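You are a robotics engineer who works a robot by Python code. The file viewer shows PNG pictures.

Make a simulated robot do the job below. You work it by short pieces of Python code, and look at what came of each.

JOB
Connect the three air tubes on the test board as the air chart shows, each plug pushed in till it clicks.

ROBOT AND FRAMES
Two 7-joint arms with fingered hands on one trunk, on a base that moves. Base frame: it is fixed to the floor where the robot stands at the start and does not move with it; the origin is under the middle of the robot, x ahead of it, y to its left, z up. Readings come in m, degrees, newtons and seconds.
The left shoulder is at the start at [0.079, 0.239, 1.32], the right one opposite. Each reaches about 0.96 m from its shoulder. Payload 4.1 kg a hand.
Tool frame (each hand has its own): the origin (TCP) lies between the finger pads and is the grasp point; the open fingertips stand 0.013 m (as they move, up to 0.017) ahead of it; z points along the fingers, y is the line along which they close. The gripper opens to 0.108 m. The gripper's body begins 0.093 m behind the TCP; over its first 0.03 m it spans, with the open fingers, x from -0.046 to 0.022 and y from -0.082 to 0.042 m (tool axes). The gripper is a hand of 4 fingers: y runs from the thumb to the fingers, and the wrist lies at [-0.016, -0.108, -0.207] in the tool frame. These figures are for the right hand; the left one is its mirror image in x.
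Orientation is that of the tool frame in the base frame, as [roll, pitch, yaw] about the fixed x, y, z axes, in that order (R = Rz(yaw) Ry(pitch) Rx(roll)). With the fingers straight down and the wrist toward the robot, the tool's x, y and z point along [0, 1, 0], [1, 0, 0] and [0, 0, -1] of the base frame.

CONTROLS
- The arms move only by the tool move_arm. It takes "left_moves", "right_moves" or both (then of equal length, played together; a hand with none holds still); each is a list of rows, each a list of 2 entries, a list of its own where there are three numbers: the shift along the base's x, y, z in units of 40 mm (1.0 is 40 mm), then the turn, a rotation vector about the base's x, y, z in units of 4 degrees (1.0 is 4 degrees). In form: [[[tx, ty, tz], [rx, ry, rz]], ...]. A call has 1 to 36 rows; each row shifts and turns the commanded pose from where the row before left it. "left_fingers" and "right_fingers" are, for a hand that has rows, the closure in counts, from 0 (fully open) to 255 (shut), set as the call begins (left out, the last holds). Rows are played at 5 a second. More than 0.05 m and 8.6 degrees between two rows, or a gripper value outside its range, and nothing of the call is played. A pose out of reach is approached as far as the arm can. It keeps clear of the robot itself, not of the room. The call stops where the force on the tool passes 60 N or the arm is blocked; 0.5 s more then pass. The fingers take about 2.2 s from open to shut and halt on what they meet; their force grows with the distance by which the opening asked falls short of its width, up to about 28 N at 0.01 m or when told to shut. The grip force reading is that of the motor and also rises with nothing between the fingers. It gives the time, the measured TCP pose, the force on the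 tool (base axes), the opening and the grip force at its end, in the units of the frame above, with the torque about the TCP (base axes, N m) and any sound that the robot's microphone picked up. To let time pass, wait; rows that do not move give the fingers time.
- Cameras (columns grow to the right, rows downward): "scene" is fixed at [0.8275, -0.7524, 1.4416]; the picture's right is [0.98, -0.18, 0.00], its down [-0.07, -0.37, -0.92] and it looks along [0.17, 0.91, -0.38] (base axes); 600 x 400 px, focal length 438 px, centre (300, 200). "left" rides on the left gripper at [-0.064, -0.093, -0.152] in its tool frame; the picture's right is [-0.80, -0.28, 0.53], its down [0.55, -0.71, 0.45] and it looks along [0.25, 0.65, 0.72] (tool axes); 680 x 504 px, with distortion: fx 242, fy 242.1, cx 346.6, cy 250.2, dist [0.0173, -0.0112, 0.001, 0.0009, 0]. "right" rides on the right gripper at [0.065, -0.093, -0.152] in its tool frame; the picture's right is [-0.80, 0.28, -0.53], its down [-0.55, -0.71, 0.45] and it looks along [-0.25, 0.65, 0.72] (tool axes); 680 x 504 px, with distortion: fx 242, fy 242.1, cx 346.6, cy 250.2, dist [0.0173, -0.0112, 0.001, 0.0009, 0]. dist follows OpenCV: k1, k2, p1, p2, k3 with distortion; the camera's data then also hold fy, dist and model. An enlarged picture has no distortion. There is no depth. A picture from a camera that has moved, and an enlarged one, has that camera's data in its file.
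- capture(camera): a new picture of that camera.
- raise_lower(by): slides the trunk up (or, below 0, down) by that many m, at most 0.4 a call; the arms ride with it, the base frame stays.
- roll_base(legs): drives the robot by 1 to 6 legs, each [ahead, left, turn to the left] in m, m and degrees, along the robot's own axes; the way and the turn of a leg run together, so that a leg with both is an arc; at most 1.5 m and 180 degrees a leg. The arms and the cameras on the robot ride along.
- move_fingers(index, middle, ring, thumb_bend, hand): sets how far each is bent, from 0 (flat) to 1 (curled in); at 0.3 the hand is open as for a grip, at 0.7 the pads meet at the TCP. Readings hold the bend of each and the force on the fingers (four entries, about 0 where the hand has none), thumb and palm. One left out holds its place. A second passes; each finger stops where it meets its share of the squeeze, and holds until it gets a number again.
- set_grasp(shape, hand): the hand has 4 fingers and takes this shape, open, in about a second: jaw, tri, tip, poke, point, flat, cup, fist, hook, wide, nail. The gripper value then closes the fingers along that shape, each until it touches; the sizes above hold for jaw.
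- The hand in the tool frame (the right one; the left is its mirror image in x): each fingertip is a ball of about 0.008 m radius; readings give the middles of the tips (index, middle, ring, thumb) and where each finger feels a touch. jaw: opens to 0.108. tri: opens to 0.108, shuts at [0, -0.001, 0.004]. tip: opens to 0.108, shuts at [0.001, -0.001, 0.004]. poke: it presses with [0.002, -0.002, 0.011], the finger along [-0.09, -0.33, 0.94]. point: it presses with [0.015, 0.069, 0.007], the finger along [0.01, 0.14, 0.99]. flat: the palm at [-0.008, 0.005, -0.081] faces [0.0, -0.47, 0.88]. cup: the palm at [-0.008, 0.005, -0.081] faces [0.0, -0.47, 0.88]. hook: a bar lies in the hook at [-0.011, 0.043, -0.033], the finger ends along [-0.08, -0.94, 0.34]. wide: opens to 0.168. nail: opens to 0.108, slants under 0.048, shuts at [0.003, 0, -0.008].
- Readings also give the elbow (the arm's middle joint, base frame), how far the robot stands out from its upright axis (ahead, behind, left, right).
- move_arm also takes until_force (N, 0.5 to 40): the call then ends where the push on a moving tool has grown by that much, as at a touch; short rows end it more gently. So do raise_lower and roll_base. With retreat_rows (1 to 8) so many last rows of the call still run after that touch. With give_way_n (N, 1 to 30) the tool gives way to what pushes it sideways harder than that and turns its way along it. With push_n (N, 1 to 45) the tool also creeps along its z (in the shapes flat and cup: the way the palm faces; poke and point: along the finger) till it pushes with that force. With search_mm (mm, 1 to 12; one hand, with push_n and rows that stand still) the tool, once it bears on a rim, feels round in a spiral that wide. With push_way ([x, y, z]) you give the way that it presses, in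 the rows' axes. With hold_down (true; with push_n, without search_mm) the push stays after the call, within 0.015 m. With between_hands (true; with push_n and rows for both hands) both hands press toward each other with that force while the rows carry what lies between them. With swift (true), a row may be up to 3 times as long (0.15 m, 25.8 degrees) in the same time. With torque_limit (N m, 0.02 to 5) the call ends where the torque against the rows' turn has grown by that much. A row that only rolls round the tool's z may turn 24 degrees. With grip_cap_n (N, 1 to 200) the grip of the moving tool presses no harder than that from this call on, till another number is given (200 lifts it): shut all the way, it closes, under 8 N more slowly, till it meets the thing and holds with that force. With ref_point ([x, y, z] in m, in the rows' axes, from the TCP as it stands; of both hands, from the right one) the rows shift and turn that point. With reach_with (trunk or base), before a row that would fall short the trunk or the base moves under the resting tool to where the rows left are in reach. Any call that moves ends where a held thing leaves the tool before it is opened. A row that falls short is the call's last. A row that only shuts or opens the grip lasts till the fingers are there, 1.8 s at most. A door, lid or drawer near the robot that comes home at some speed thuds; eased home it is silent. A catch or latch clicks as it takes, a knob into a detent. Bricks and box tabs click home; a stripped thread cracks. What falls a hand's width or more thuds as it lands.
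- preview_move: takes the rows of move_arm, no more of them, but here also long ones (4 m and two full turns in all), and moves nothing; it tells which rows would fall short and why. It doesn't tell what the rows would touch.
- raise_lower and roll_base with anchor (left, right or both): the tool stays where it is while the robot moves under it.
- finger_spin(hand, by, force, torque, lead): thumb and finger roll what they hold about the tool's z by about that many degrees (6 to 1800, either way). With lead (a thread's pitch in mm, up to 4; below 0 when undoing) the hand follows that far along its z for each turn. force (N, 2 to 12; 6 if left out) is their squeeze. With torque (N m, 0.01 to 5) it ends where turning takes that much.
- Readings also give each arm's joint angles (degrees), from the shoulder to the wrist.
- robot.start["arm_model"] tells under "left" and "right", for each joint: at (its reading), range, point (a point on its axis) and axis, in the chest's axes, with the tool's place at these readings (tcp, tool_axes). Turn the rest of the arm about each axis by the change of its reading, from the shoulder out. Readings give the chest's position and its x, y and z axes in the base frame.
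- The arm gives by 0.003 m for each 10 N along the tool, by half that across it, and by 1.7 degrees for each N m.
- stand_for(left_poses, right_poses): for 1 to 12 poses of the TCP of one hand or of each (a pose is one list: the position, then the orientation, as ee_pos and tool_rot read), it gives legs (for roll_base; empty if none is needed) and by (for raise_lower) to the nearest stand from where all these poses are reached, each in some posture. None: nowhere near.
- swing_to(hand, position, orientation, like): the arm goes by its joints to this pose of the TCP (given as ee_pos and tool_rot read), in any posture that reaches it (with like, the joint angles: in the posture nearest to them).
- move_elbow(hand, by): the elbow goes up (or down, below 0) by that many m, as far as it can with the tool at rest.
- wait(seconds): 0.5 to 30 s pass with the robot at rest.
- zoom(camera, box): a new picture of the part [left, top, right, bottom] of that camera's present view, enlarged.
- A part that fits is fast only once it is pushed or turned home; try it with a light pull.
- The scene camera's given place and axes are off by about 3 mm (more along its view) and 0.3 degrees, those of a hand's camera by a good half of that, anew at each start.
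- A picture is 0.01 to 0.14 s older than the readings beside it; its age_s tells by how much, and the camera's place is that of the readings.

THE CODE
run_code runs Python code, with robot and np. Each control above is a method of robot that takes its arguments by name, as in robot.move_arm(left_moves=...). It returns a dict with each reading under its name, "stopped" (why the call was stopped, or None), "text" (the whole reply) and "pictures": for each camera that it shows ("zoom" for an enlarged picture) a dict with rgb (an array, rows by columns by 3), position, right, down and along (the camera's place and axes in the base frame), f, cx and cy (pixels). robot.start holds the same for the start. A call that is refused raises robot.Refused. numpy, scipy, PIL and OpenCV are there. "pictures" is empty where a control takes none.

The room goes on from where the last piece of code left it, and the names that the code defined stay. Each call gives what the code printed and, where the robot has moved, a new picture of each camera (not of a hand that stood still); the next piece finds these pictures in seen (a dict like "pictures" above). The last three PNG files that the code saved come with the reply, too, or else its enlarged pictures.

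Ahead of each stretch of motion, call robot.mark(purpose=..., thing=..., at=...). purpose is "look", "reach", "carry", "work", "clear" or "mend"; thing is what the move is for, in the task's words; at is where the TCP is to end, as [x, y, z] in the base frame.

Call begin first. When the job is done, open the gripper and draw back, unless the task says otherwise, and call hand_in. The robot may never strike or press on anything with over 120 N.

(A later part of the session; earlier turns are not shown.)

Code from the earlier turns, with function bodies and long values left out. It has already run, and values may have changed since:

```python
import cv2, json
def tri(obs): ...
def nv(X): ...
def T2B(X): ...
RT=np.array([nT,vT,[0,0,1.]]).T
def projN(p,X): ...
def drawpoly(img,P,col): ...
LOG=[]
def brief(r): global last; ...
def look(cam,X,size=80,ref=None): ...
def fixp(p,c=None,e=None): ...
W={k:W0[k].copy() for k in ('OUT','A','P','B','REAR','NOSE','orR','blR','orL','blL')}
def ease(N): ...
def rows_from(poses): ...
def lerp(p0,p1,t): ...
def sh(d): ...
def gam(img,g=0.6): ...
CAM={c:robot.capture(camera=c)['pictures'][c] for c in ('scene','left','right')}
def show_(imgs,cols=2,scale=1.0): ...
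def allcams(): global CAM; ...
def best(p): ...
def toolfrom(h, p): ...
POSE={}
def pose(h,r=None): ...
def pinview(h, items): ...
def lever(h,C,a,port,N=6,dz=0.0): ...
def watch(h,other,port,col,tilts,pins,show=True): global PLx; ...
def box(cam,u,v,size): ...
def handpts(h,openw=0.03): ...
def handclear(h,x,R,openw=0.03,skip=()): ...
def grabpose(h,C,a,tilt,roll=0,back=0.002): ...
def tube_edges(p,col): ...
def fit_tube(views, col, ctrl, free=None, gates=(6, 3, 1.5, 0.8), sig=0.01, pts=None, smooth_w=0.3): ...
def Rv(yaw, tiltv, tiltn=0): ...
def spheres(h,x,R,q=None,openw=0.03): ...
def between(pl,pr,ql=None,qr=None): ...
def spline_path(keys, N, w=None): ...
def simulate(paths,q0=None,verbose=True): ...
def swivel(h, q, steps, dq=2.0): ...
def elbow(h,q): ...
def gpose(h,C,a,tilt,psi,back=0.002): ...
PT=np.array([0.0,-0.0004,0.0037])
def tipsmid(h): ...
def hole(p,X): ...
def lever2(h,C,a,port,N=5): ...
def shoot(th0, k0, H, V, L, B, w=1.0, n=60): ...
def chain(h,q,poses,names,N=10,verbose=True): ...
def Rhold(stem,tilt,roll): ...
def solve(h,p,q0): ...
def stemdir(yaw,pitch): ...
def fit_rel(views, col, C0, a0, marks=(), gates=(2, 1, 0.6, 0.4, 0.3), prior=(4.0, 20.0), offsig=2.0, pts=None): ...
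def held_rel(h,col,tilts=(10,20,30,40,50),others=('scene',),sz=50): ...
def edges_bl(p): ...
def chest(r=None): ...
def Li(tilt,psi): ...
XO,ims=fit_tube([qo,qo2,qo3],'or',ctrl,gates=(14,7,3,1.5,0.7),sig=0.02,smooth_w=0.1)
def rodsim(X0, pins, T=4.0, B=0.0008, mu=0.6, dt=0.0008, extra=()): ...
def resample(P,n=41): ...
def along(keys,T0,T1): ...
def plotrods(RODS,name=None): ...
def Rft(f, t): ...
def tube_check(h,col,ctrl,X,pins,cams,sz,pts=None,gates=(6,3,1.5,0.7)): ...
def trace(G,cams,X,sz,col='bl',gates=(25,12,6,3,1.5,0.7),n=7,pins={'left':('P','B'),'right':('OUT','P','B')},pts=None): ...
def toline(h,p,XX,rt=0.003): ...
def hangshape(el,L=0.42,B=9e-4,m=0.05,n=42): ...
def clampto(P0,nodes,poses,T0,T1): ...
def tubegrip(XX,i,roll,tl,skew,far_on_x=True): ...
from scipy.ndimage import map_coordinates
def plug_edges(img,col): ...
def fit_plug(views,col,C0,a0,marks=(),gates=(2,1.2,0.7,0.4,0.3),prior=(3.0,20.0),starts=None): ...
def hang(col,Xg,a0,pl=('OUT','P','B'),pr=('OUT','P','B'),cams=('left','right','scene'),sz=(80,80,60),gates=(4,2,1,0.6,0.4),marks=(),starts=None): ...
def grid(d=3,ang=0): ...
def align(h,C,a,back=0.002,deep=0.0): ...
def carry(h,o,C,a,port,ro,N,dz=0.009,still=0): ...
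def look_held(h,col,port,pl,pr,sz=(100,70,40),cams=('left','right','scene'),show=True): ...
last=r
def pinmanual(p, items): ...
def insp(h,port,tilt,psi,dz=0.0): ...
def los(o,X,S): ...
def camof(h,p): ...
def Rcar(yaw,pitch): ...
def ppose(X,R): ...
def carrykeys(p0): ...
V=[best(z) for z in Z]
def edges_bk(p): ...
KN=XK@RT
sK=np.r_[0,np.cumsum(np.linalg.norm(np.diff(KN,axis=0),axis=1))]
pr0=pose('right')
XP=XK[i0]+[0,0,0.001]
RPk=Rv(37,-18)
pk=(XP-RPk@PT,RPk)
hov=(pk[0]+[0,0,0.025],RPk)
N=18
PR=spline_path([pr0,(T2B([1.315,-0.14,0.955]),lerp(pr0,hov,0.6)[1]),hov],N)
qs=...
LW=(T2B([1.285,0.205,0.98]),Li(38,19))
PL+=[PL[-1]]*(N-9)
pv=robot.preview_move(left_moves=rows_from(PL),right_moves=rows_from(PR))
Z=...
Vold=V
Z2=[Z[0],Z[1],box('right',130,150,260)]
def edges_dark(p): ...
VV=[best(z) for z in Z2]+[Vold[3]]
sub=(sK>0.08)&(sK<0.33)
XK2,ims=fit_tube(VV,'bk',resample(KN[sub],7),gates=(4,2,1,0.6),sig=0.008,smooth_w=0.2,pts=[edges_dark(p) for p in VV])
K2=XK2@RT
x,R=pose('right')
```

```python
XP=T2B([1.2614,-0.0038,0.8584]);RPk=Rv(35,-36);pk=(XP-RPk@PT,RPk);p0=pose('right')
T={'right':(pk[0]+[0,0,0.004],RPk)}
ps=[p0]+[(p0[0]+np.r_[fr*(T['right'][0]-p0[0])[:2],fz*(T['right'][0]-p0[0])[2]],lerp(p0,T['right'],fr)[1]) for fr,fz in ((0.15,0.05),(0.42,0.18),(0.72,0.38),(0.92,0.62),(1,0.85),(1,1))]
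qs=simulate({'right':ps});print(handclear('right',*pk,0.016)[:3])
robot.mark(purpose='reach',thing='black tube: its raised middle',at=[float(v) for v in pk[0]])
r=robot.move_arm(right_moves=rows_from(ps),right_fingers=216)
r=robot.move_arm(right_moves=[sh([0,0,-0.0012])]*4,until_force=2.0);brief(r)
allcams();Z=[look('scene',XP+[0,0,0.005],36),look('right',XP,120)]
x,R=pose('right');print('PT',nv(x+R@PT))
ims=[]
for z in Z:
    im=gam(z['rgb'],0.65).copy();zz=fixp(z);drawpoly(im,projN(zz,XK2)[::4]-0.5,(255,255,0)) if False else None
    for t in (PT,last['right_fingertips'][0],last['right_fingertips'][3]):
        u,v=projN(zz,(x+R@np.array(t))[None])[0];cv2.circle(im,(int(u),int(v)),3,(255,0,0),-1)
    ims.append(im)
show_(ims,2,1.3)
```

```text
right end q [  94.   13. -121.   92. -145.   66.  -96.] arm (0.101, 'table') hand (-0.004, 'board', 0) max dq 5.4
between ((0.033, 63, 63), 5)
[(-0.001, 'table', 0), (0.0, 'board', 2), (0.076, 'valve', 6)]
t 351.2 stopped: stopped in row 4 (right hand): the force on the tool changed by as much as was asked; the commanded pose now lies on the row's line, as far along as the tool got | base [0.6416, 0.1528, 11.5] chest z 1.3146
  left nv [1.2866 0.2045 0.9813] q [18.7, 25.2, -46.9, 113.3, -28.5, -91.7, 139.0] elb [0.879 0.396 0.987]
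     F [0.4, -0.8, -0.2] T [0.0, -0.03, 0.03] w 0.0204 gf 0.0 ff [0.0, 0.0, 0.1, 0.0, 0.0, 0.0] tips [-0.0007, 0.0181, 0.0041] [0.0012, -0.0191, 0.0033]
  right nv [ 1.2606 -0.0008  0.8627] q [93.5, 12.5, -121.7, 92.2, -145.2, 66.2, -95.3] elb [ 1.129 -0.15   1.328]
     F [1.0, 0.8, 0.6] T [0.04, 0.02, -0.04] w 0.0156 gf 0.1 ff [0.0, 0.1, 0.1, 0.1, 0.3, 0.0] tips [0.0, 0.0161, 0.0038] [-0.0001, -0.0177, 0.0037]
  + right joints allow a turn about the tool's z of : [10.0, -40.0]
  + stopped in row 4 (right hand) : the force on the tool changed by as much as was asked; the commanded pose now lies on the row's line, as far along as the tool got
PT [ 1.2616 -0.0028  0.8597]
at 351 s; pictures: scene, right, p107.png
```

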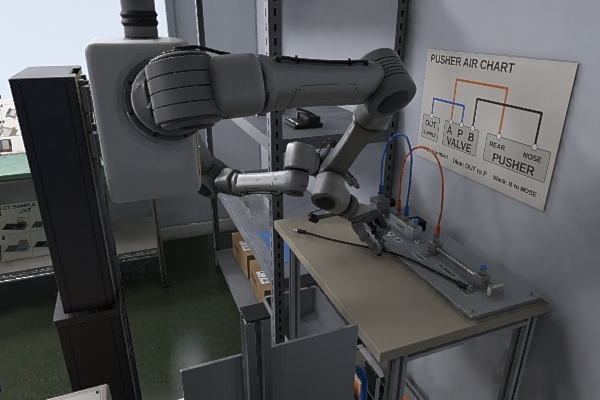

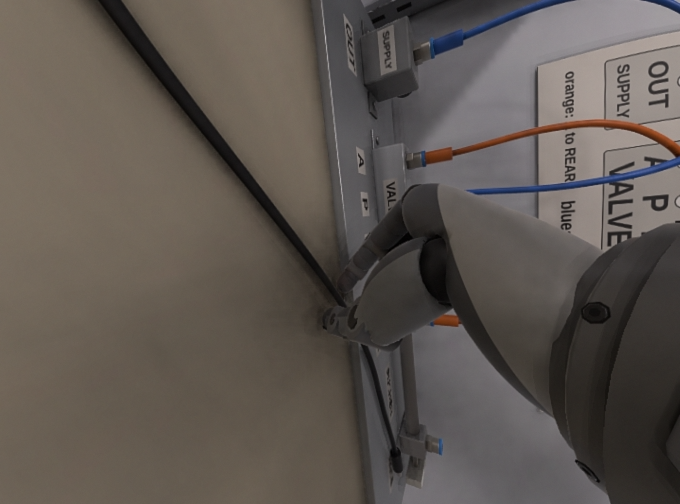

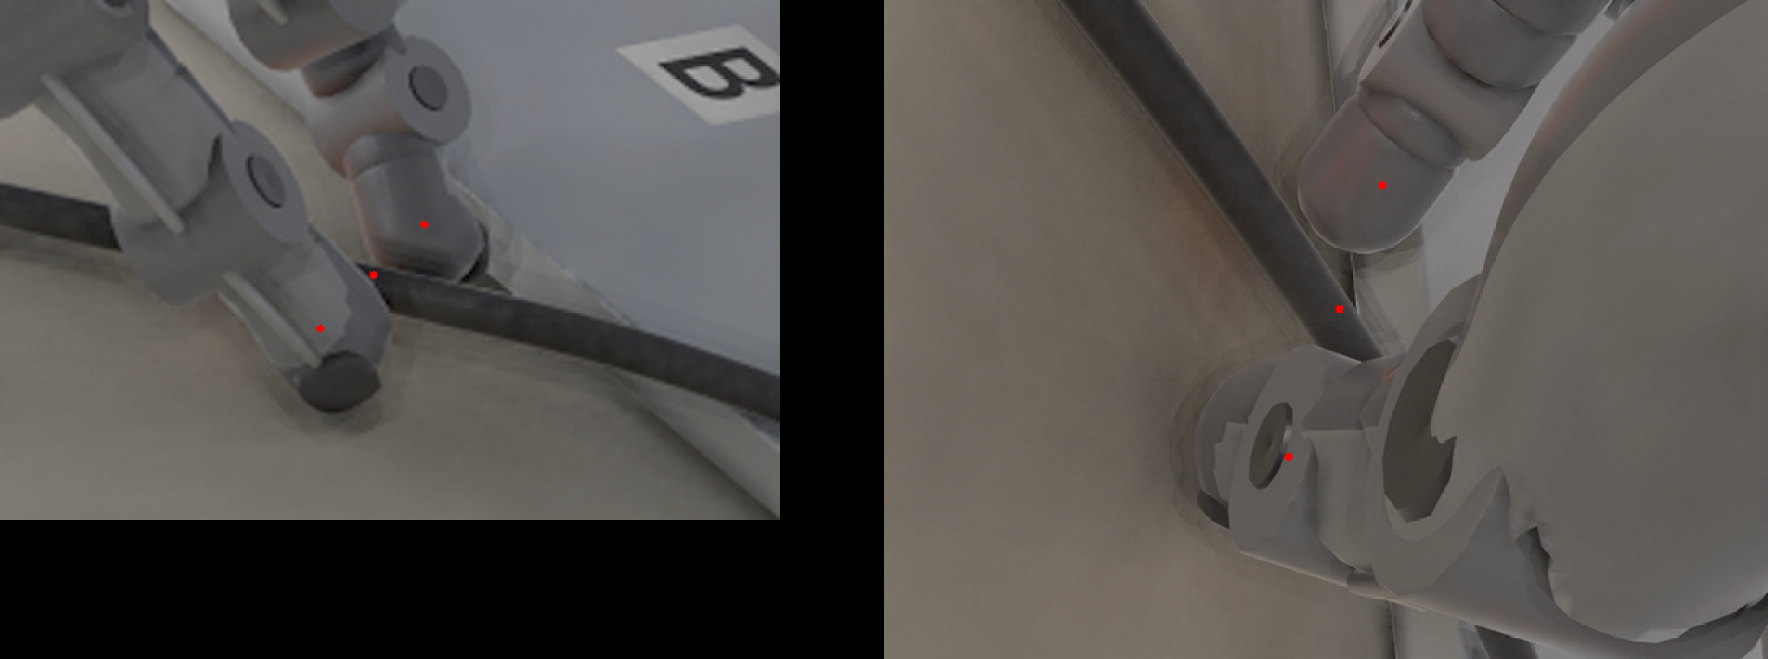

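```python
x,R=pose('right')
r=robot.move_arm(right_moves=[sh([0,0,-0.0008])]+[sh([0,0,0])]*4,right_fingers=255,grip_cap_n=10);brief(r)
tp=np.array(r['right_fingertips']);gap=tp[0][1]-tp[3][1];print('tips apart',gap)
robot.mark(purpose='carry',thing='black tube: lift it by its middle',at=[float(v) for v in x+[0,0,0.025]])
if gap>0.0115:
    r=robot.move_arm(right_moves=[sh([0,0,0.005]),sh([0,0,0.009]),sh([0,0,0.011])]);brief(r)
allcams();x,R=pose('right');Z=[look('scene',x,36),look('right',x,120)]
show_([gam(z['rgb'],0.65) for z in Z],2,1.3)
```

```text
t 352.7 stopped: None | base [0.6416, 0.1528, 11.5] chest z 1.3156
  left nv [1.2864 0.2047 0.9813] q [18.7, 25.2, -46.9, 113.2, -28.4, -91.7, 139.0] elb [0.879 0.396 0.987]
     F [0.9, 0.5, -0.6] T [0.01, -0.01, 0.0] w 0.0204 gf 0.0 ff [0.0, 0.0, 0.0, 0.1, 0.1, 0.1] tips [-0.0007, 0.0181, 0.0041] [0.0012, -0.0191, 0.0033]
  right nv [ 1.2608 -0.0019  0.8645] q [93.6, 12.5, -121.6, 92.1, -144.9, 66.1, -95.5] elb [ 1.134 -0.147  1.327]
     F [-0.3, -0.9, 4.3] T [-0.06, 0.08, -0.02] w 0.0001 gf 9.6 ff [0.1, 0.0, 0.1, 0.1, 4.6, 0.1] tips [0.0024, 0.0066, 0.0052] [0.0, -0.0112, 0.0048]
  + left_mean force : [-0.14, 0.0, -0.1]
  + right_mean force : [-1.07, 0.24, 4.97]
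  + right_touch : [None, None, None, [0.0039, -0.0164, 0.0152]]
  + right joints allow a turn about the tool's z of : [10.0, -40.0]
tips apart 0.0178
t 353.8 stopped: None | base [0.6416, 0.1528, 11.5] chest z 1.3149
  left nv [1.2865 0.2046 0.9812] q [18.7, 25.2, -46.9, 113.3, -28.4, -91.7, 139.0] elb [0.879 0.397 0.985]
     F [0.4, 1.0, -0.2] T [-0.01, -0.03, -0.01] w 0.0204 gf 0.2 ff [0.1, 0.0, 0.1, 0.1, 0.0, 0.1] tips [-0.0007, 0.0181, 0.0041] [0.0012, -0.0191, 0.0033]
  right nv [ 1.262  -0.0019  0.8867] q [96.3, 14.1, -120.9, 94.9, -143.4, 66.4, -95.7] elb [ 1.131 -0.152  1.349]
     F [-0.2, 0.4, 0.3] T [0.02, 0.01, 0.02] w 0.0001 gf 5.3 ff [0.0, 0.1, 0.1, 0.1, 0.1, 0.0] tips [0.002, 0.0076, 0.0051] [0.0011, -0.0095, 0.005]
  + right joints allow a turn about the tool's z of : [10.0, -40.0]
at 354 s; pictures: scene, right, p108.png
```

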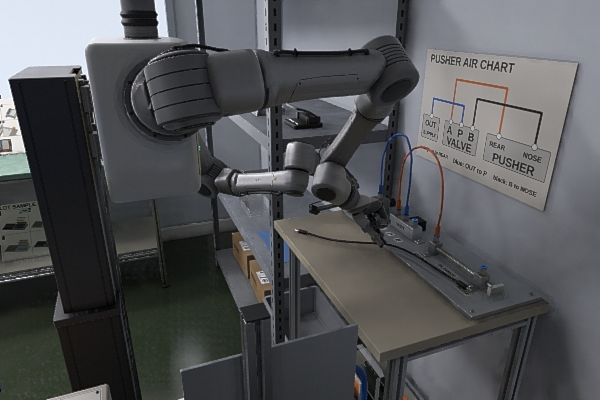

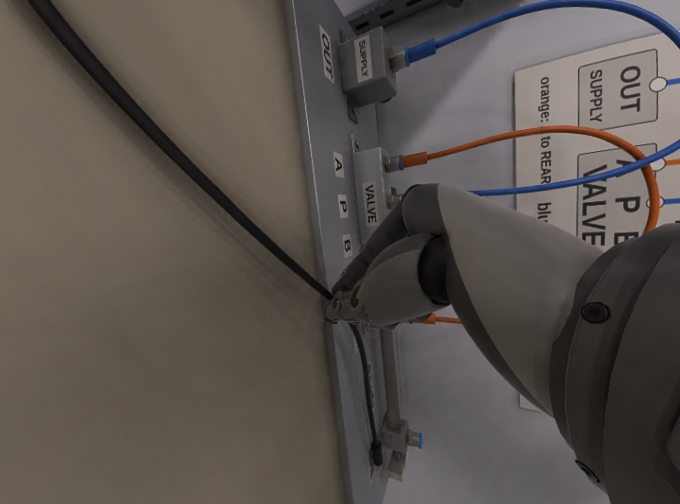

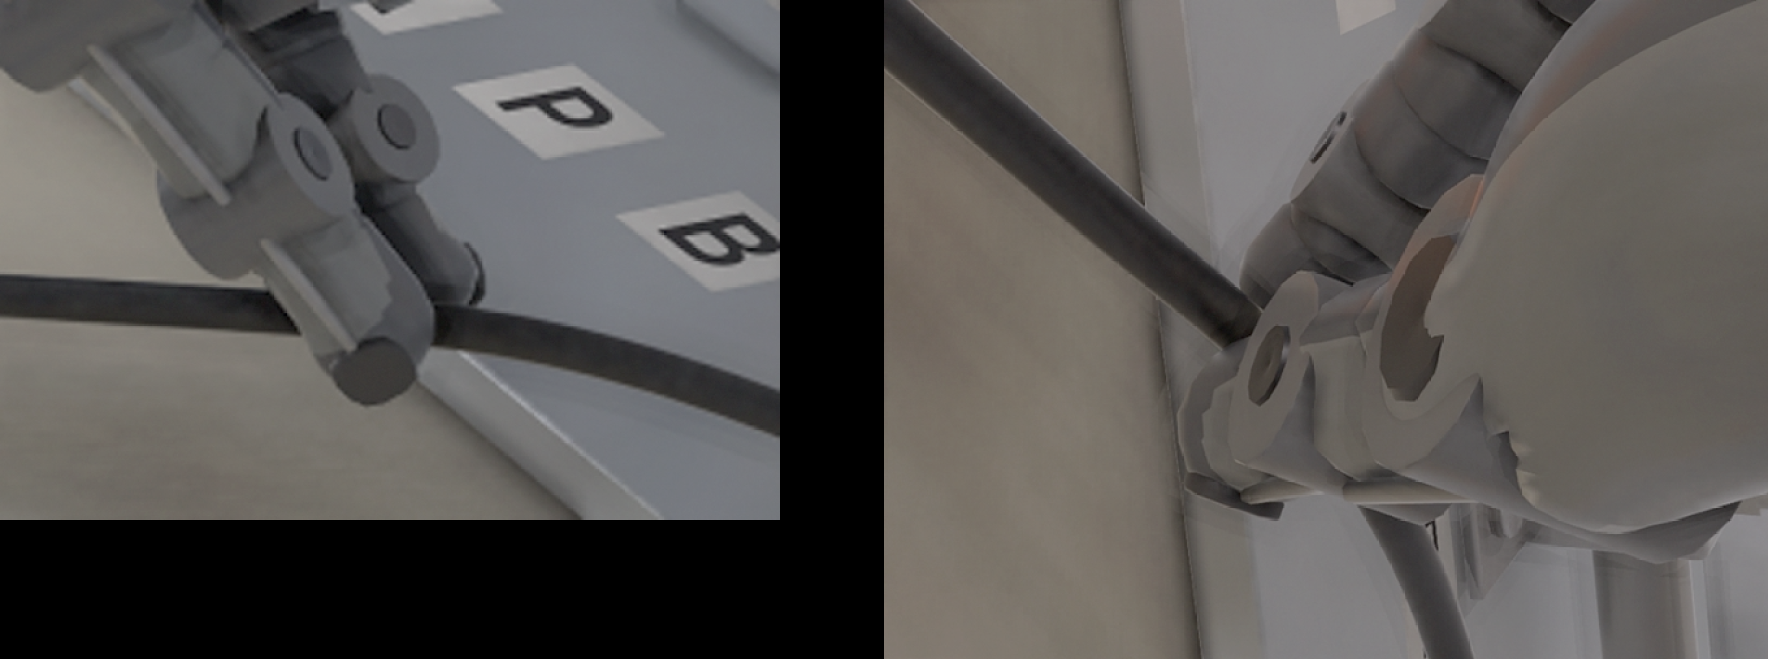

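```python
for l in LOG:
    if l['t']>160:
        for h in ('left','right'):
            if l[h+'_grip_force']>3 and l[h+'_gripper_width']<0.001: print(l['t'],h,l[h+'_grip_force'],l[h+'_fingertips'][0],l[h+'_fingertips'][3],end=' | ')
print()
Za=Z
r=robot.wait(seconds=2.0);brief(r)
allcams();Z=[look('scene',x,36),look('right',x,120)]
show_([gam(z['rgb'],0.65) for z in Z]+[np.clip(np.abs(a_['rgb'].astype(int)-b_['rgb'].astype(int))*4,0,255).astype(np.uint8) for a_,b_ in zip(Za,Z)],2,1.0)
```

```text
160.1 left 28.0 [-0.0035, 0.0046, -0.0085] [-0.0034, -0.0054, -0.01] | 162.0 left 28.2 [-0.0035, 0.0046, -0.0085] [-0.0034, -0.0054, -0.01] | 162.0 right 9.7 [0.0017, 0.0062, 0.0049] [0.0001, -0.0113, 0.0034] | 166.8 left 27.8 [-0.0035, 0.0046, -0.0085] [-0.0034, -0.0054, -0.01] | 166.8 right 9.7 [0.0017, 0.0062, 0.0049] [0.0001, -0.0113, 0.0034] | 167.7 right 10.1 [0.0017, 0.0062, 0.0049] [0.0001, -0.0113, 0.0034] | 170.8 right 9.7 [0.0017, 0.0062, 0.0049] [0.0001, -0.0113, 0.0034] | 172.1 right 10.4 [0.0017, 0.0062, 0.0049] [0.0001, -0.0113, 0.0034] | 176.2 right 10.2 [0.0017, 0.0062, 0.0049] [0.0001, -0.0113, 0.0034] | 183.2 right 10.0 [0.0017, 0.0062, 0.0049] [0.0001, -0.0113, 0.0034] | 184.7 right 9.6 [0.0017, 0.0062, 0.0049] [0.0001, -0.0113, 0.0034] | 187.2 right 10.5 [0.0017, 0.0062, 0.0049] [0.0001, -0.0113, 0.0034] | 189.3 right 10.0 [0.0017, 0.0062, 0.0049] [0.0001, -0.0113, 0.0034] | 190.6 right 10.0 [0.0017, 0.0062, 0.0049] [0.0001, -0.0113, 0.0034] | 225.7 right 27.9 [0.0017, 0.004, 0.0037] [0.0019, -0.0048, 0.0018] | 233.9 left 9.8 [-0.0013, 0.0105, 0.0059] [-0.0011, -0.008, 0.0053] | 238.8 left 10.7 [-0.0013, 0.0105, 0.0059] [-0.0012, -0.0068, 0.0054] | 242.0 left 10.4 [-0.0013, 0.0105, 0.0059] [-0.0012, -0.0068, 0.0054] | 250.3 left 10.0 [-0.0013, 0.0105, 0.0059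] [-0.0012, -0.0068, 0.0054] | 251.2 left 10.1 [-0.0013, 0.0105, 0.0059] [-0.0012, -0.0068, 0.0054] | 252.9 left 9.8 [-0.0013, 0.0105, 0.0059] [-0.0012, -0.0068, 0.0054] | 252.9 right 9.9 [0.0014, 0.0081, 0.0044] [0.0014, -0.0102, 0.0053] | 262.0 right 10.5 [0.0058, 0.0062, 0.0051] [0.0007, -0.0071, 0.0051] | 265.0 right 10.1 [0.0058, 0.0062, 0.0051] [0.0007, -0.0071, 0.0051] | 265.9 right 9.2 [0.0058, 0.0062, 0.0051] [0.0007, -0.0071, 0.0051] | 266.8 right 10.5 [0.0058, 0.0062, 0.0051] [0.0007, -0.0071, 0.0051] | 270.5 right 9.9 [0.0058, 0.0062, 0.0051] [0.0007, -0.0071, 0.0051] | 272.5 right 10.6 [0.0058, 0.0062, 0.0051] [0.0007, -0.0071, 0.0051] | 276.3 right 10.3 [0.0058, 0.0062, 0.0051] [0.0007, -0.0071, 0.0051] | 278.6 right 9.6 [0.0058, 0.0062, 0.0051] [0.0007, -0.0071, 0.0051] | 281.6 right 10.4 [0.0058, 0.0062, 0.0051] [0.0007, -0.0071, 0.0051] | 285.3 right 9.3 [0.0058, 0.0062, 0.0051] [0.0007, -0.0071, 0.0051] | 287.9 right 9.8 [0.0058, 0.0062, 0.0051] [0.0007, -0.0071, 0.0051] | 289.6 right 10.2 [0.0058, 0.0062, 0.0051] [0.0007, -0.0071, 0.0051] | 291.9 right 10.3 [0.0058, 0.0062, 0.0051] [0.0007, -0.0071, 0.0051] | 294.0 right 10.1 [0.0058, 0.0062, 0.0051] [0.0007, -0.0071, 0.0051] | 295.3 right 9.7 [0.0058, 0.0062, 0.0051] [0.0007, -0.0071, 0.0051] | 297.8 right 9.5 [0.0058, 0.0062, 0.0051] [0.0007, -0.0071, 0.0051] | 299.9 right 9.8 [0.0058, 0.0062, 0.0051] [0.0002, -0.0077, 0.0053] | 302.2 right 9.6 [0.0058, 0.0062, 0.0051] [0.0002, -0.0077, 0.0053] | 303.9 right 10.0 [0.006, 0.005, 0.0051] [0.0002, -0.0077, 0.0053] | 321.5 right 9.9 [0.0041, 0.0038, 0.0045] [0.0022, -0.0036, 0.0038] | 322.8 right 9.9 [0.0022, 0.0041, 0.0044] [0.0016, -0.0049, 0.0037] | 343.5 right 26.1 [0.0008, 0.0059, 0.0047] [0.0009, -0.007, 0.0035] | 352.7 right 9.6 [0.0024, 0.0066, 0.0052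] [0.0, -0.0112, 0.0048] | 353.8 right 5.3 [0.002, 0.0076, 0.0051] [0.0011, -0.0095, 0.005] | 
t 356.1 stopped: None | base [0.6416, 0.1528, 11.5] chest z 1.315
  left nv [1.2865 0.2045 0.9812] q [18.7, 25.2, -46.9, 113.3, -28.5, -91.7, 139.0] elb [0.881 0.397 0.986]
     F [0.1, -0.3, -0.3] T [0.01, 0.01, 0.04] w 0.0204 gf 0.0 ff [0.0, 0.1, 0.1, 0.1, 0.0, 0.0] tips [-0.0007, 0.0181, 0.0041] [0.0012, -0.0191, 0.0033]
  right nv [ 1.262  -0.0019  0.8866] q [96.3, 14.0, -120.9, 94.9, -143.4, 66.4, -95.7] elb [ 1.131 -0.152  1.349]
     F [0.1, -0.4, -0.6] T [0.01, 0.02, 0.01] w 0.0001 gf 4.6 ff [0.1, 0.1, 0.0, 0.0, 0.0, 0.0] tips [0.002, 0.0076, 0.0051] [0.0011, -0.0095, 0.005]
  + left_mean force : [0.1, -0.3, 0.08]
  + right_mean force : [-0.09, 0.04, -0.28]
at 356 s; pictures: scene, p109.png
```

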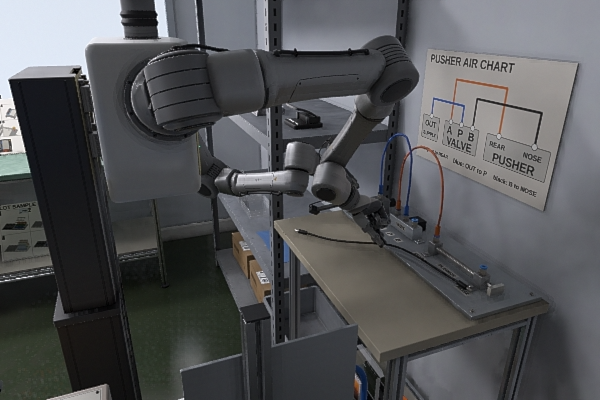

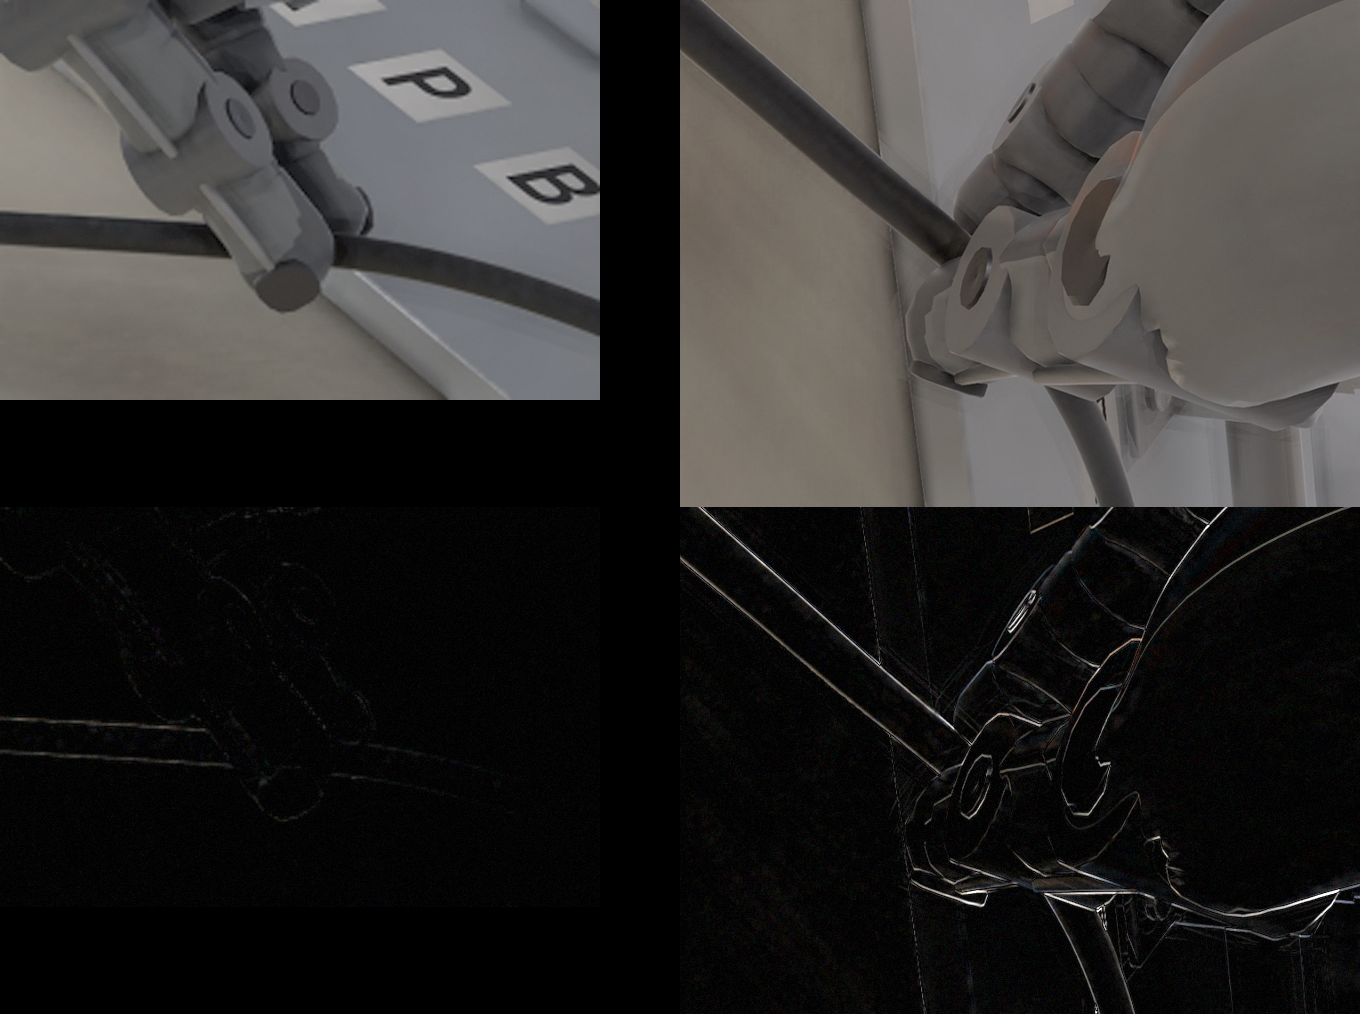

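```python
p0=pose('right')
MID=(T2B([1.283,-0.04,1.0]),Rv(22,-38));HB1=(T2B([1.335,-0.085,1.145]),Rv(0,-43))
PR=spline_path([p0,(T2B([1.268,-0.015,0.94]),Rv(31,-37)),MID],8)
qs=simulate({'right':PR})
PR2=spline_path([MID,(T2B([1.303,-0.066,1.085]),Rv(10,-41)),HB1],10)
q2=simulate({'right':PR2},{'right':qs['right'][-1]});print(elbow('right',q2['right'][-1]))
robot.mark(purpose='carry',thing='black tube: lift it by its middle',at=[float(v) for v in HB1[0]])
r=robot.move_arm(right_moves=rows_from(PR));brief(r)
allcams();x,R=pose('right');Zb=[look('scene',x,36),box('right',340,305,120)]
r=robot.wait(seconds=1.5);allcams();Zc=[look('scene',x,36),box('right',340,305,120)]
show_([gam(z['rgb'],0.65) for z in Zc]+[np.clip(np.abs(a_['rgb'].astype(int)-b_['rgb'].astype(int))*4,0,255).astype(np.uint8) for a_,b_ in zip(Zb,Zc)],2,1.0)
```

```text
right end q [ 107.   22. -117.   98. -127.   71. -101.] arm (0.123, 'table') hand (0.056, 'board', 0) max dq 2.7
between ((0.02, 63, 53), 6)
right end q [ 116.   27. -115.   83. -106.   82. -116.] arm (0.194, 'wall') hand (0.118, 'wall', 6) max dq 2.9
between ((0.015, 53, 53), 4)
[ 1.1003 -0.1954  1.504 ]
t 358.2 stopped: None | base [0.6416, 0.1528, 11.5] chest z 1.3149
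  left nv [1.2865 0.2044 0.9812] q [18.7, 25.2, -46.9, 113.3, -28.5, -91.7, 139.0] elb [0.879 0.401 0.986]
     F [0.5, -0.4, -0.3] T [0.0, 0.02, 0.01] w 0.0204 gf 0.0 ff [0.1, 0.0, 0.1, 0.0, 0.1, 0.1] tips [-0.0007, 0.0181, 0.0041] [0.0012, -0.0191, 0.0033]
  right nv [ 1.2809 -0.0396  1.0008] q [107.1, 22.0, -117.5, 98.0, -126.7, 71.0, -100.3] elb [ 1.125 -0.178  1.438]
     F [-0.6, 0.1, 0.8] T [0.03, 0.01, 0.01] w 0.0001 gf 5.2 ff [0.0, 0.0, 0.1, 0.0, 0.1, 0.0] tips [0.002, 0.0076, 0.0051] [0.0011, -0.0095, 0.005]
  + right joints allow a turn about the tool's z of : [20.0, -40.0]
at 360 s; pictures: scene, right, p110.png
```

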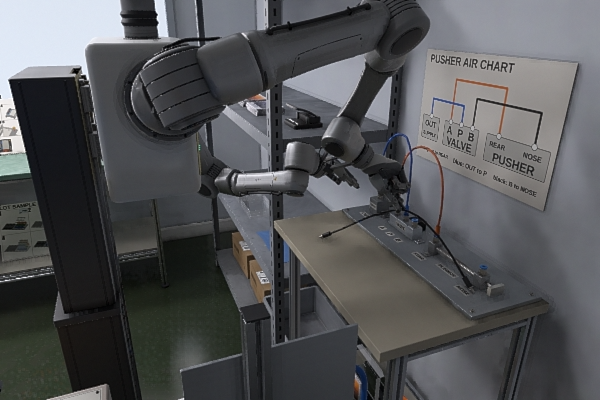

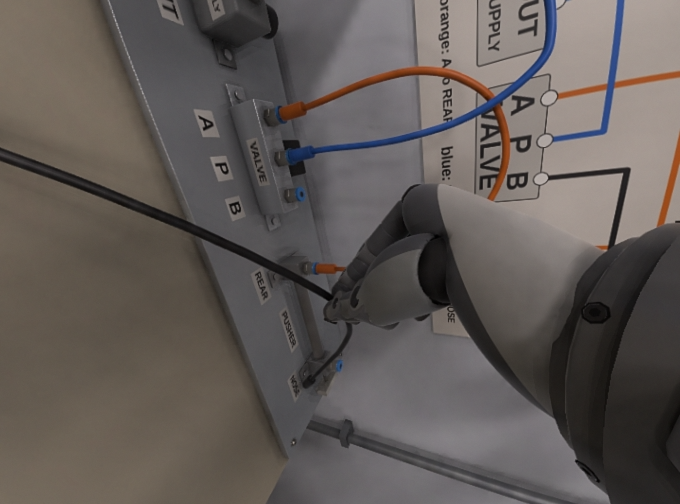

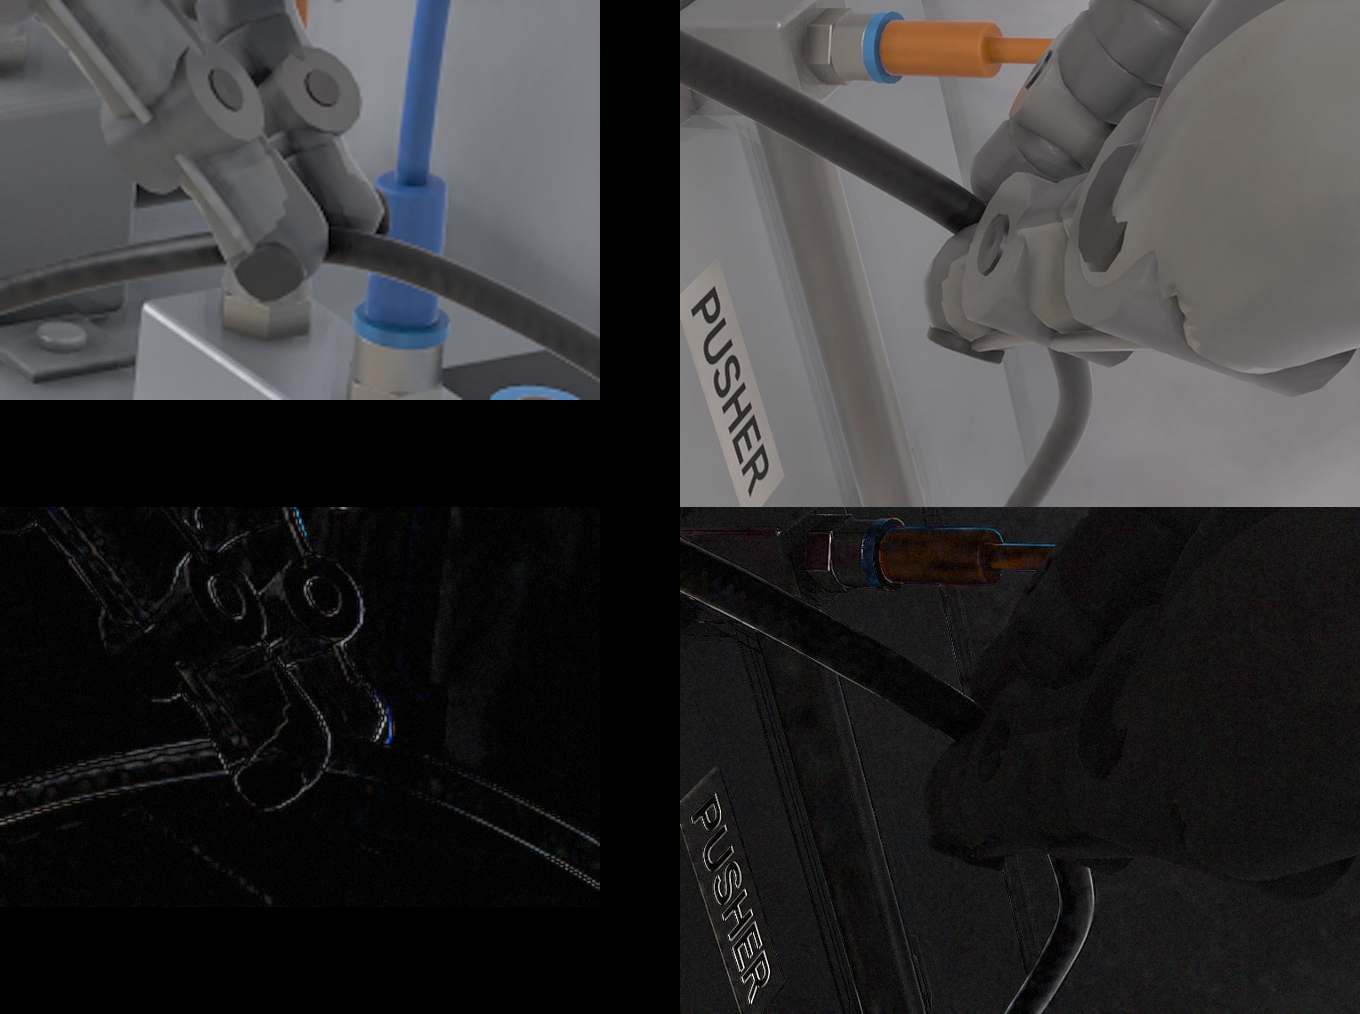

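```python
p0=pose('right');HB1=(T2B([1.335,-0.10,1.15]),Rv(2,-42))
PR=spline_path([p0,(T2B([1.303,-0.085,1.07]),Rv(13,-37)),HB1],11)
qs=simulate({'right':PR});print('orange',min(toline('right',p,XO) for p in PR))
bt=min(between(pose('left'),p,last['left_joint angles'],q)[0] for p,q in zip(PR[2:],qs['right'][2:]));print(bt)
if bt>0.02:
    robot.mark(purpose='carry',thing='black tube: hang it before the valve',at=[float(v) for v in HB1[0]])
    r=robot.move_arm(right_moves=rows_from(PR));brief(r)
    r=robot.wait(seconds=1.0);last=r
    allcams();Z=[look('scene',T2B([1.335,-0.08,1.03]),220)]
    show_([gam(Z[0]['rgb'],0.7),gam(CAM['right']['rgb'],0.7),gam(CAM['left']['rgb'],0.7)],3,0.95)
```

```text
right end q [ 117.   30. -116.   86. -107.   79. -116.] arm (0.196, 'wall') hand (0.118, 'rear', 0) max dq 2.8
between ((0.02, 63, 53), 0)
orange 0.047
0.035
t 362.6 stopped: None | base [0.6416, 0.1528, 11.5] chest z 1.3149
  left nv [1.2865 0.2042 0.9813] q [18.7, 25.2, -46.9, 113.3, -28.5, -91.7, 139.0] elb [0.879 0.398 0.986]
     F [-1.1, 0.4, 0.2] T [-0.01, 0.03, 0.0] w 0.0204 gf 0.0 ff [0.0, 0.1, 0.0, 0.0, 0.0, 0.0] tips [-0.0007, 0.0181, 0.0041] [0.0012, -0.0191, 0.0033]
  right nv [ 1.3374 -0.0993  1.1496] q [116.8, 30.4, -116.0, 86.4, -107.2, 78.7, -115.9] elb [ 1.094 -0.216  1.516]
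     F [0.1, -0.7, -1.0] T [0.02, -0.01, 0.01] w 0.0001 gf 4.5 ff [0.0, 0.0, 0.1, 0.0, 0.0, 0.1] tips [0.002, 0.0076, 0.0051] [0.0011, -0.0095, 0.005]
  + right joints allow a turn about the tool's z of : [100.0, -40.0]
at 364 s; pictures: scene, right, p111.png
```

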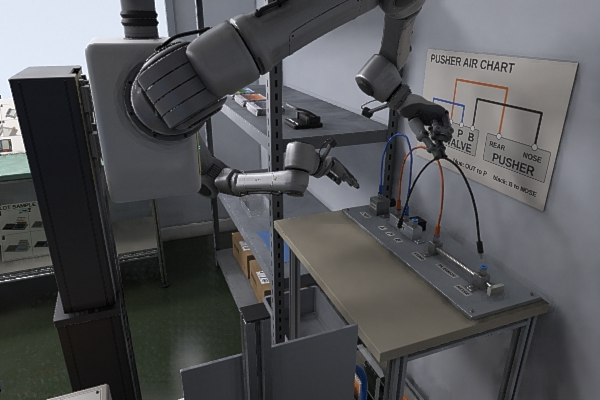

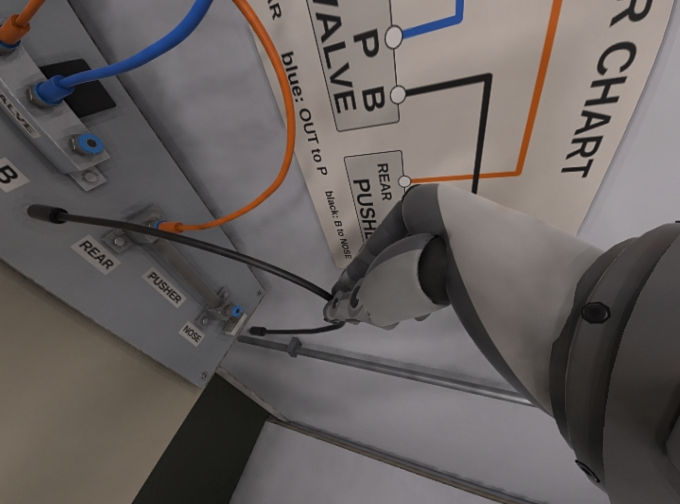

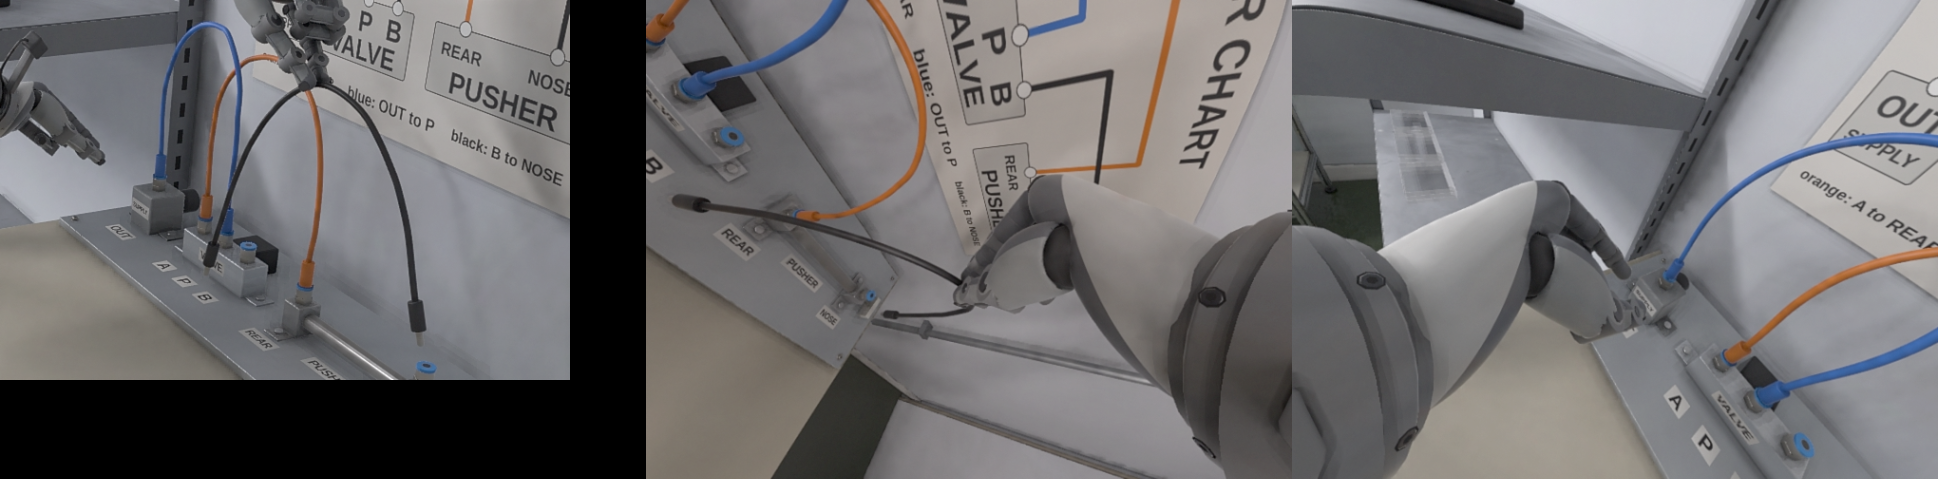

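```python
s=0.95
zl=box('right',46,213,70);zr_=box('right',257,331,50)
def ctr(z,u,v,size):
    l=min(max(u-size/2,0),680-size);t=min(max(v-size*504/680/2,0),504);return (u-round(l))*680/size,(v-round(t))*680/size
XL,e=tri([(fixp(Z[0]),211/s,252/s),(fixp(zl),*ctr(zl,46,213,70))]);XR,e2=tri([(fixp(Z[0]),417/s,315/s),(fixp(zr_),*ctr(zr_,257,331,50))]);print(nv(XL),e,nv(XR),e2)
un=lambda v:np.array(v,float)/np.linalg.norm(v)
CL,aL,ims,V=hang('bk',XL,un(T2B([-0.05,0.25,-0.96])),pr=('B','NOSE'),cams=('right','scene'),sz=(80,70,36),gates=(6,4,2,1,0.6,0.4),starts=grid(4,10))
CR,aR,ims2,V2=hang('bk',XR,un(T2B([0.05,-0.25,-0.96])),pr=('B','NOSE'),cams=('right','scene'),sz=(80,45,36),gates=(6,4,2,1,0.6,0.4),starts=grid(4,10))
show_(ims+ims2,2,1.0)
```

```text
[ 1.3164 -0.0006  0.9308] [0.5, 0.5] [ 1.3606 -0.242   0.9692] [0.7, 0.7]
right pinned by ['B', 'NOSE'] [-0.41  0.1  -0.22 -0.01  0.08  0.07]
plug [ 1.3165 -0.0021  0.9289] axis [-0.013  0.209 -0.978] pitch 77.9
right pinned by ['B', 'NOSE'] [-0.41  0.1  -0.22 -0.01  0.08  0.06]
plug [ 1.3607 -0.2427  0.9687] axis [ 0.079 -0.299 -0.951] pitch 72.0
at 364 s; pictures: p112.png
```

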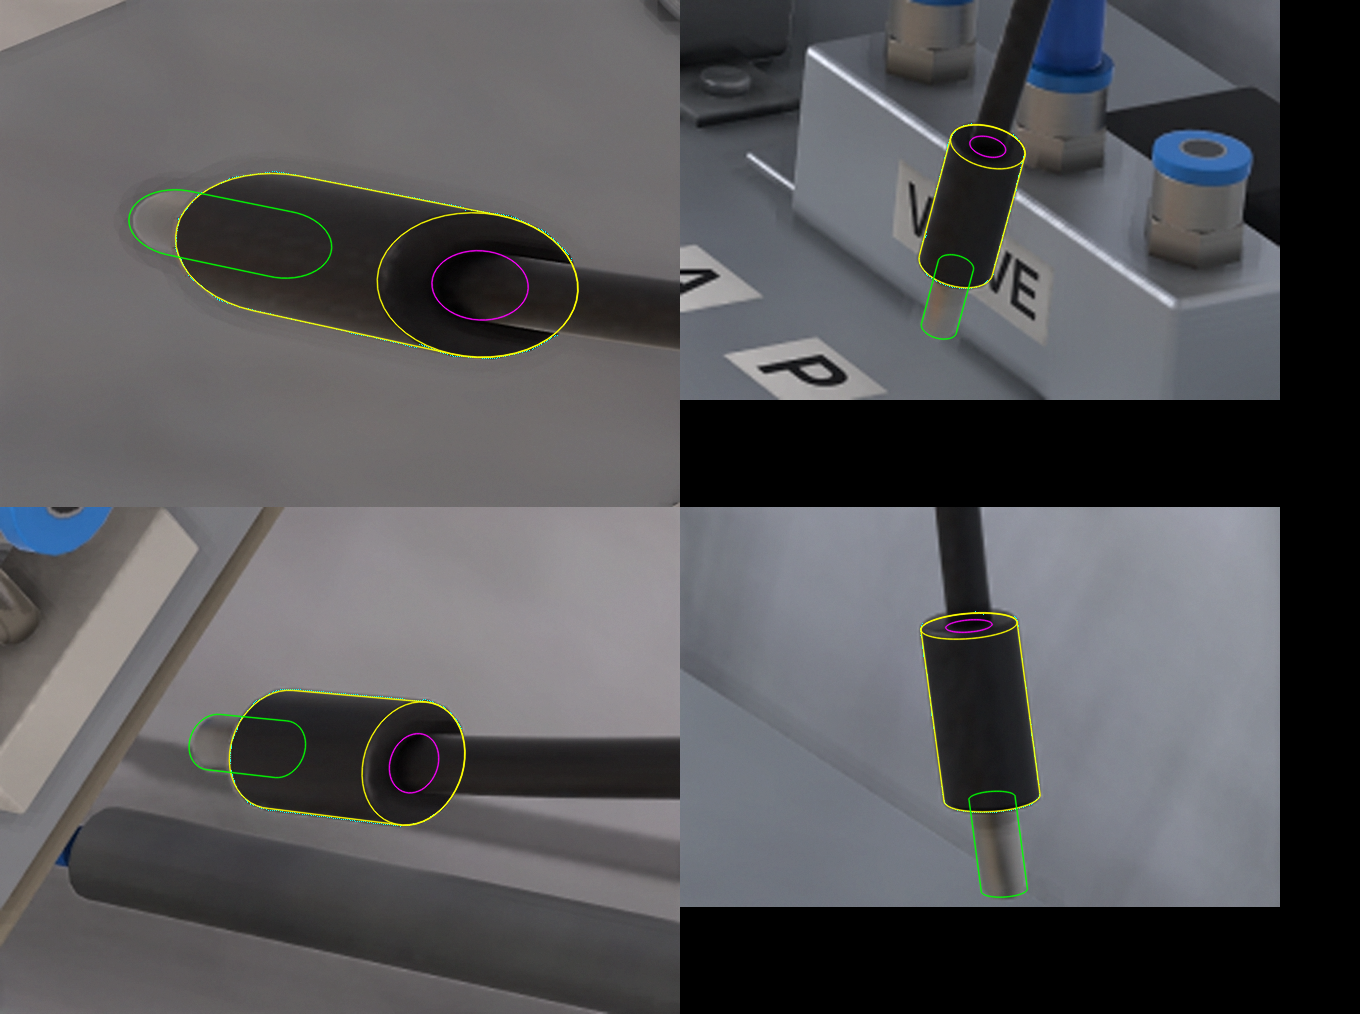

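```python
pl0=pose('left')
G=gpose('left',CL,aL,38,3);o=G[1][:,2]-aL*(aL@G[1][:,2]);o/=np.linalg.norm(o);pre=(G[0]-o*0.03,G[1])
PL=spline_path([pl0,(T2B([1.274,0.10,0.955]),lerp(pl0,pre,0.5)[1]),pre],13)
qs=simulate({'left':PL});print(np.round(qs['left'][::3]),np.abs(np.array(rows_from(PL))).max(0))
pv=robot.preview_move(left_moves=rows_from(PL+[G]));print(pv['text'][:200])
if 'every row is in reach' in pv['text']:
    robot.mark(purpose='reach',thing='black tube: plug for B',at=[float(v) for v in pre[0]])
    r=robot.move_arm(left_moves=rows_from(PL),left_fingers=197);brief(r)
    C,a,ims,V=hang('bk',CL,aL,pl=('B',),pr=('B','NOSE'),sz=(120,70,36),gates=(4,2,1,0.6,0.4),starts=grid(3,8))
    show_(ims+[gam(v['rgb'],0.65) for v in V],3,0.95)
```

```text
left end q [  32.   -8.  -59.   68.  -43. -110.  153.] arm (0.042, 'rpost') hand (0.058, 'board', 12) max dq 5.1
between ((0.076, 53, 52), 4)
[[  19.   25.  -47.  113.  -28.  -92.  139.]
 [  20.   20.  -51.  109.  -33.  -97.  140.]
 [  23.   11.  -55.   99.  -40. -103.  143.]
 [  27.    1.  -58.   85.  -43. -108.  148.]
 [  31.   -7.  -59.   71.  -44. -109.  152.]] [[0.1421 0.5135 0.1227]
 [0.2996 0.0313 0.4007]]
every row is in reach
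left fingertips at the last pose, as now bent (base frame): [[1.289, 0.271, 0.935], [1.245, 0.238, 0.957], [1.227, 0.234, 0.947], [1.292, 0.235, 0.926]]
t 366.8 stopped: None | base [0.6415, 0.1528, 11.5] chest z 1.3153
  left nv [ 1.2825 -0.0006  0.9322] q [35.5, -5.4, -64.5, 69.9, -36.2, -112.9, 157.0] elb [0.95  0.178 1.01 ]
     F [-0.4, 0.0, -0.2] T [0.03, -0.03, 0.0] w 0.0245 gf 0.1 ff [0.0, 0.0, 0.0, 0.0, 0.0, 0.0] tips [-0.0003, 0.0196, 0.0039] [0.0013, -0.0212, 0.0024]
  right nv [ 1.3362 -0.1027  1.1497] q [116.8, 30.4, -116.0, 86.6, -107.3, 78.8, -115.7] elb [ 1.096 -0.216  1.517]
     F [0.1, 0.8, -0.9] T [0.03, 0.05, -0.01] w 0.0001 gf 4.4 ff [0.0, 0.0, 0.0, 0.0, 0.1, 0.0] tips [0.002, 0.0076, 0.0051] [0.0011, -0.0095, 0.005]
  + left joints allow a turn about the tool's z of : [220.0, -10.0]
left pinned by ['B'] [-0.36  0.41  0.12  0.04  0.02  0.07]
right pinned by ['B', 'NOSE'] [ 0.4   0.02 -0.46  0.05 -0.02  0.09]
plug [ 1.3149 -0.0029  0.9292] axis [-0.023  0.217 -0.976] pitch 77.4
at 367 s; pictures: scene, left, p113.png
```

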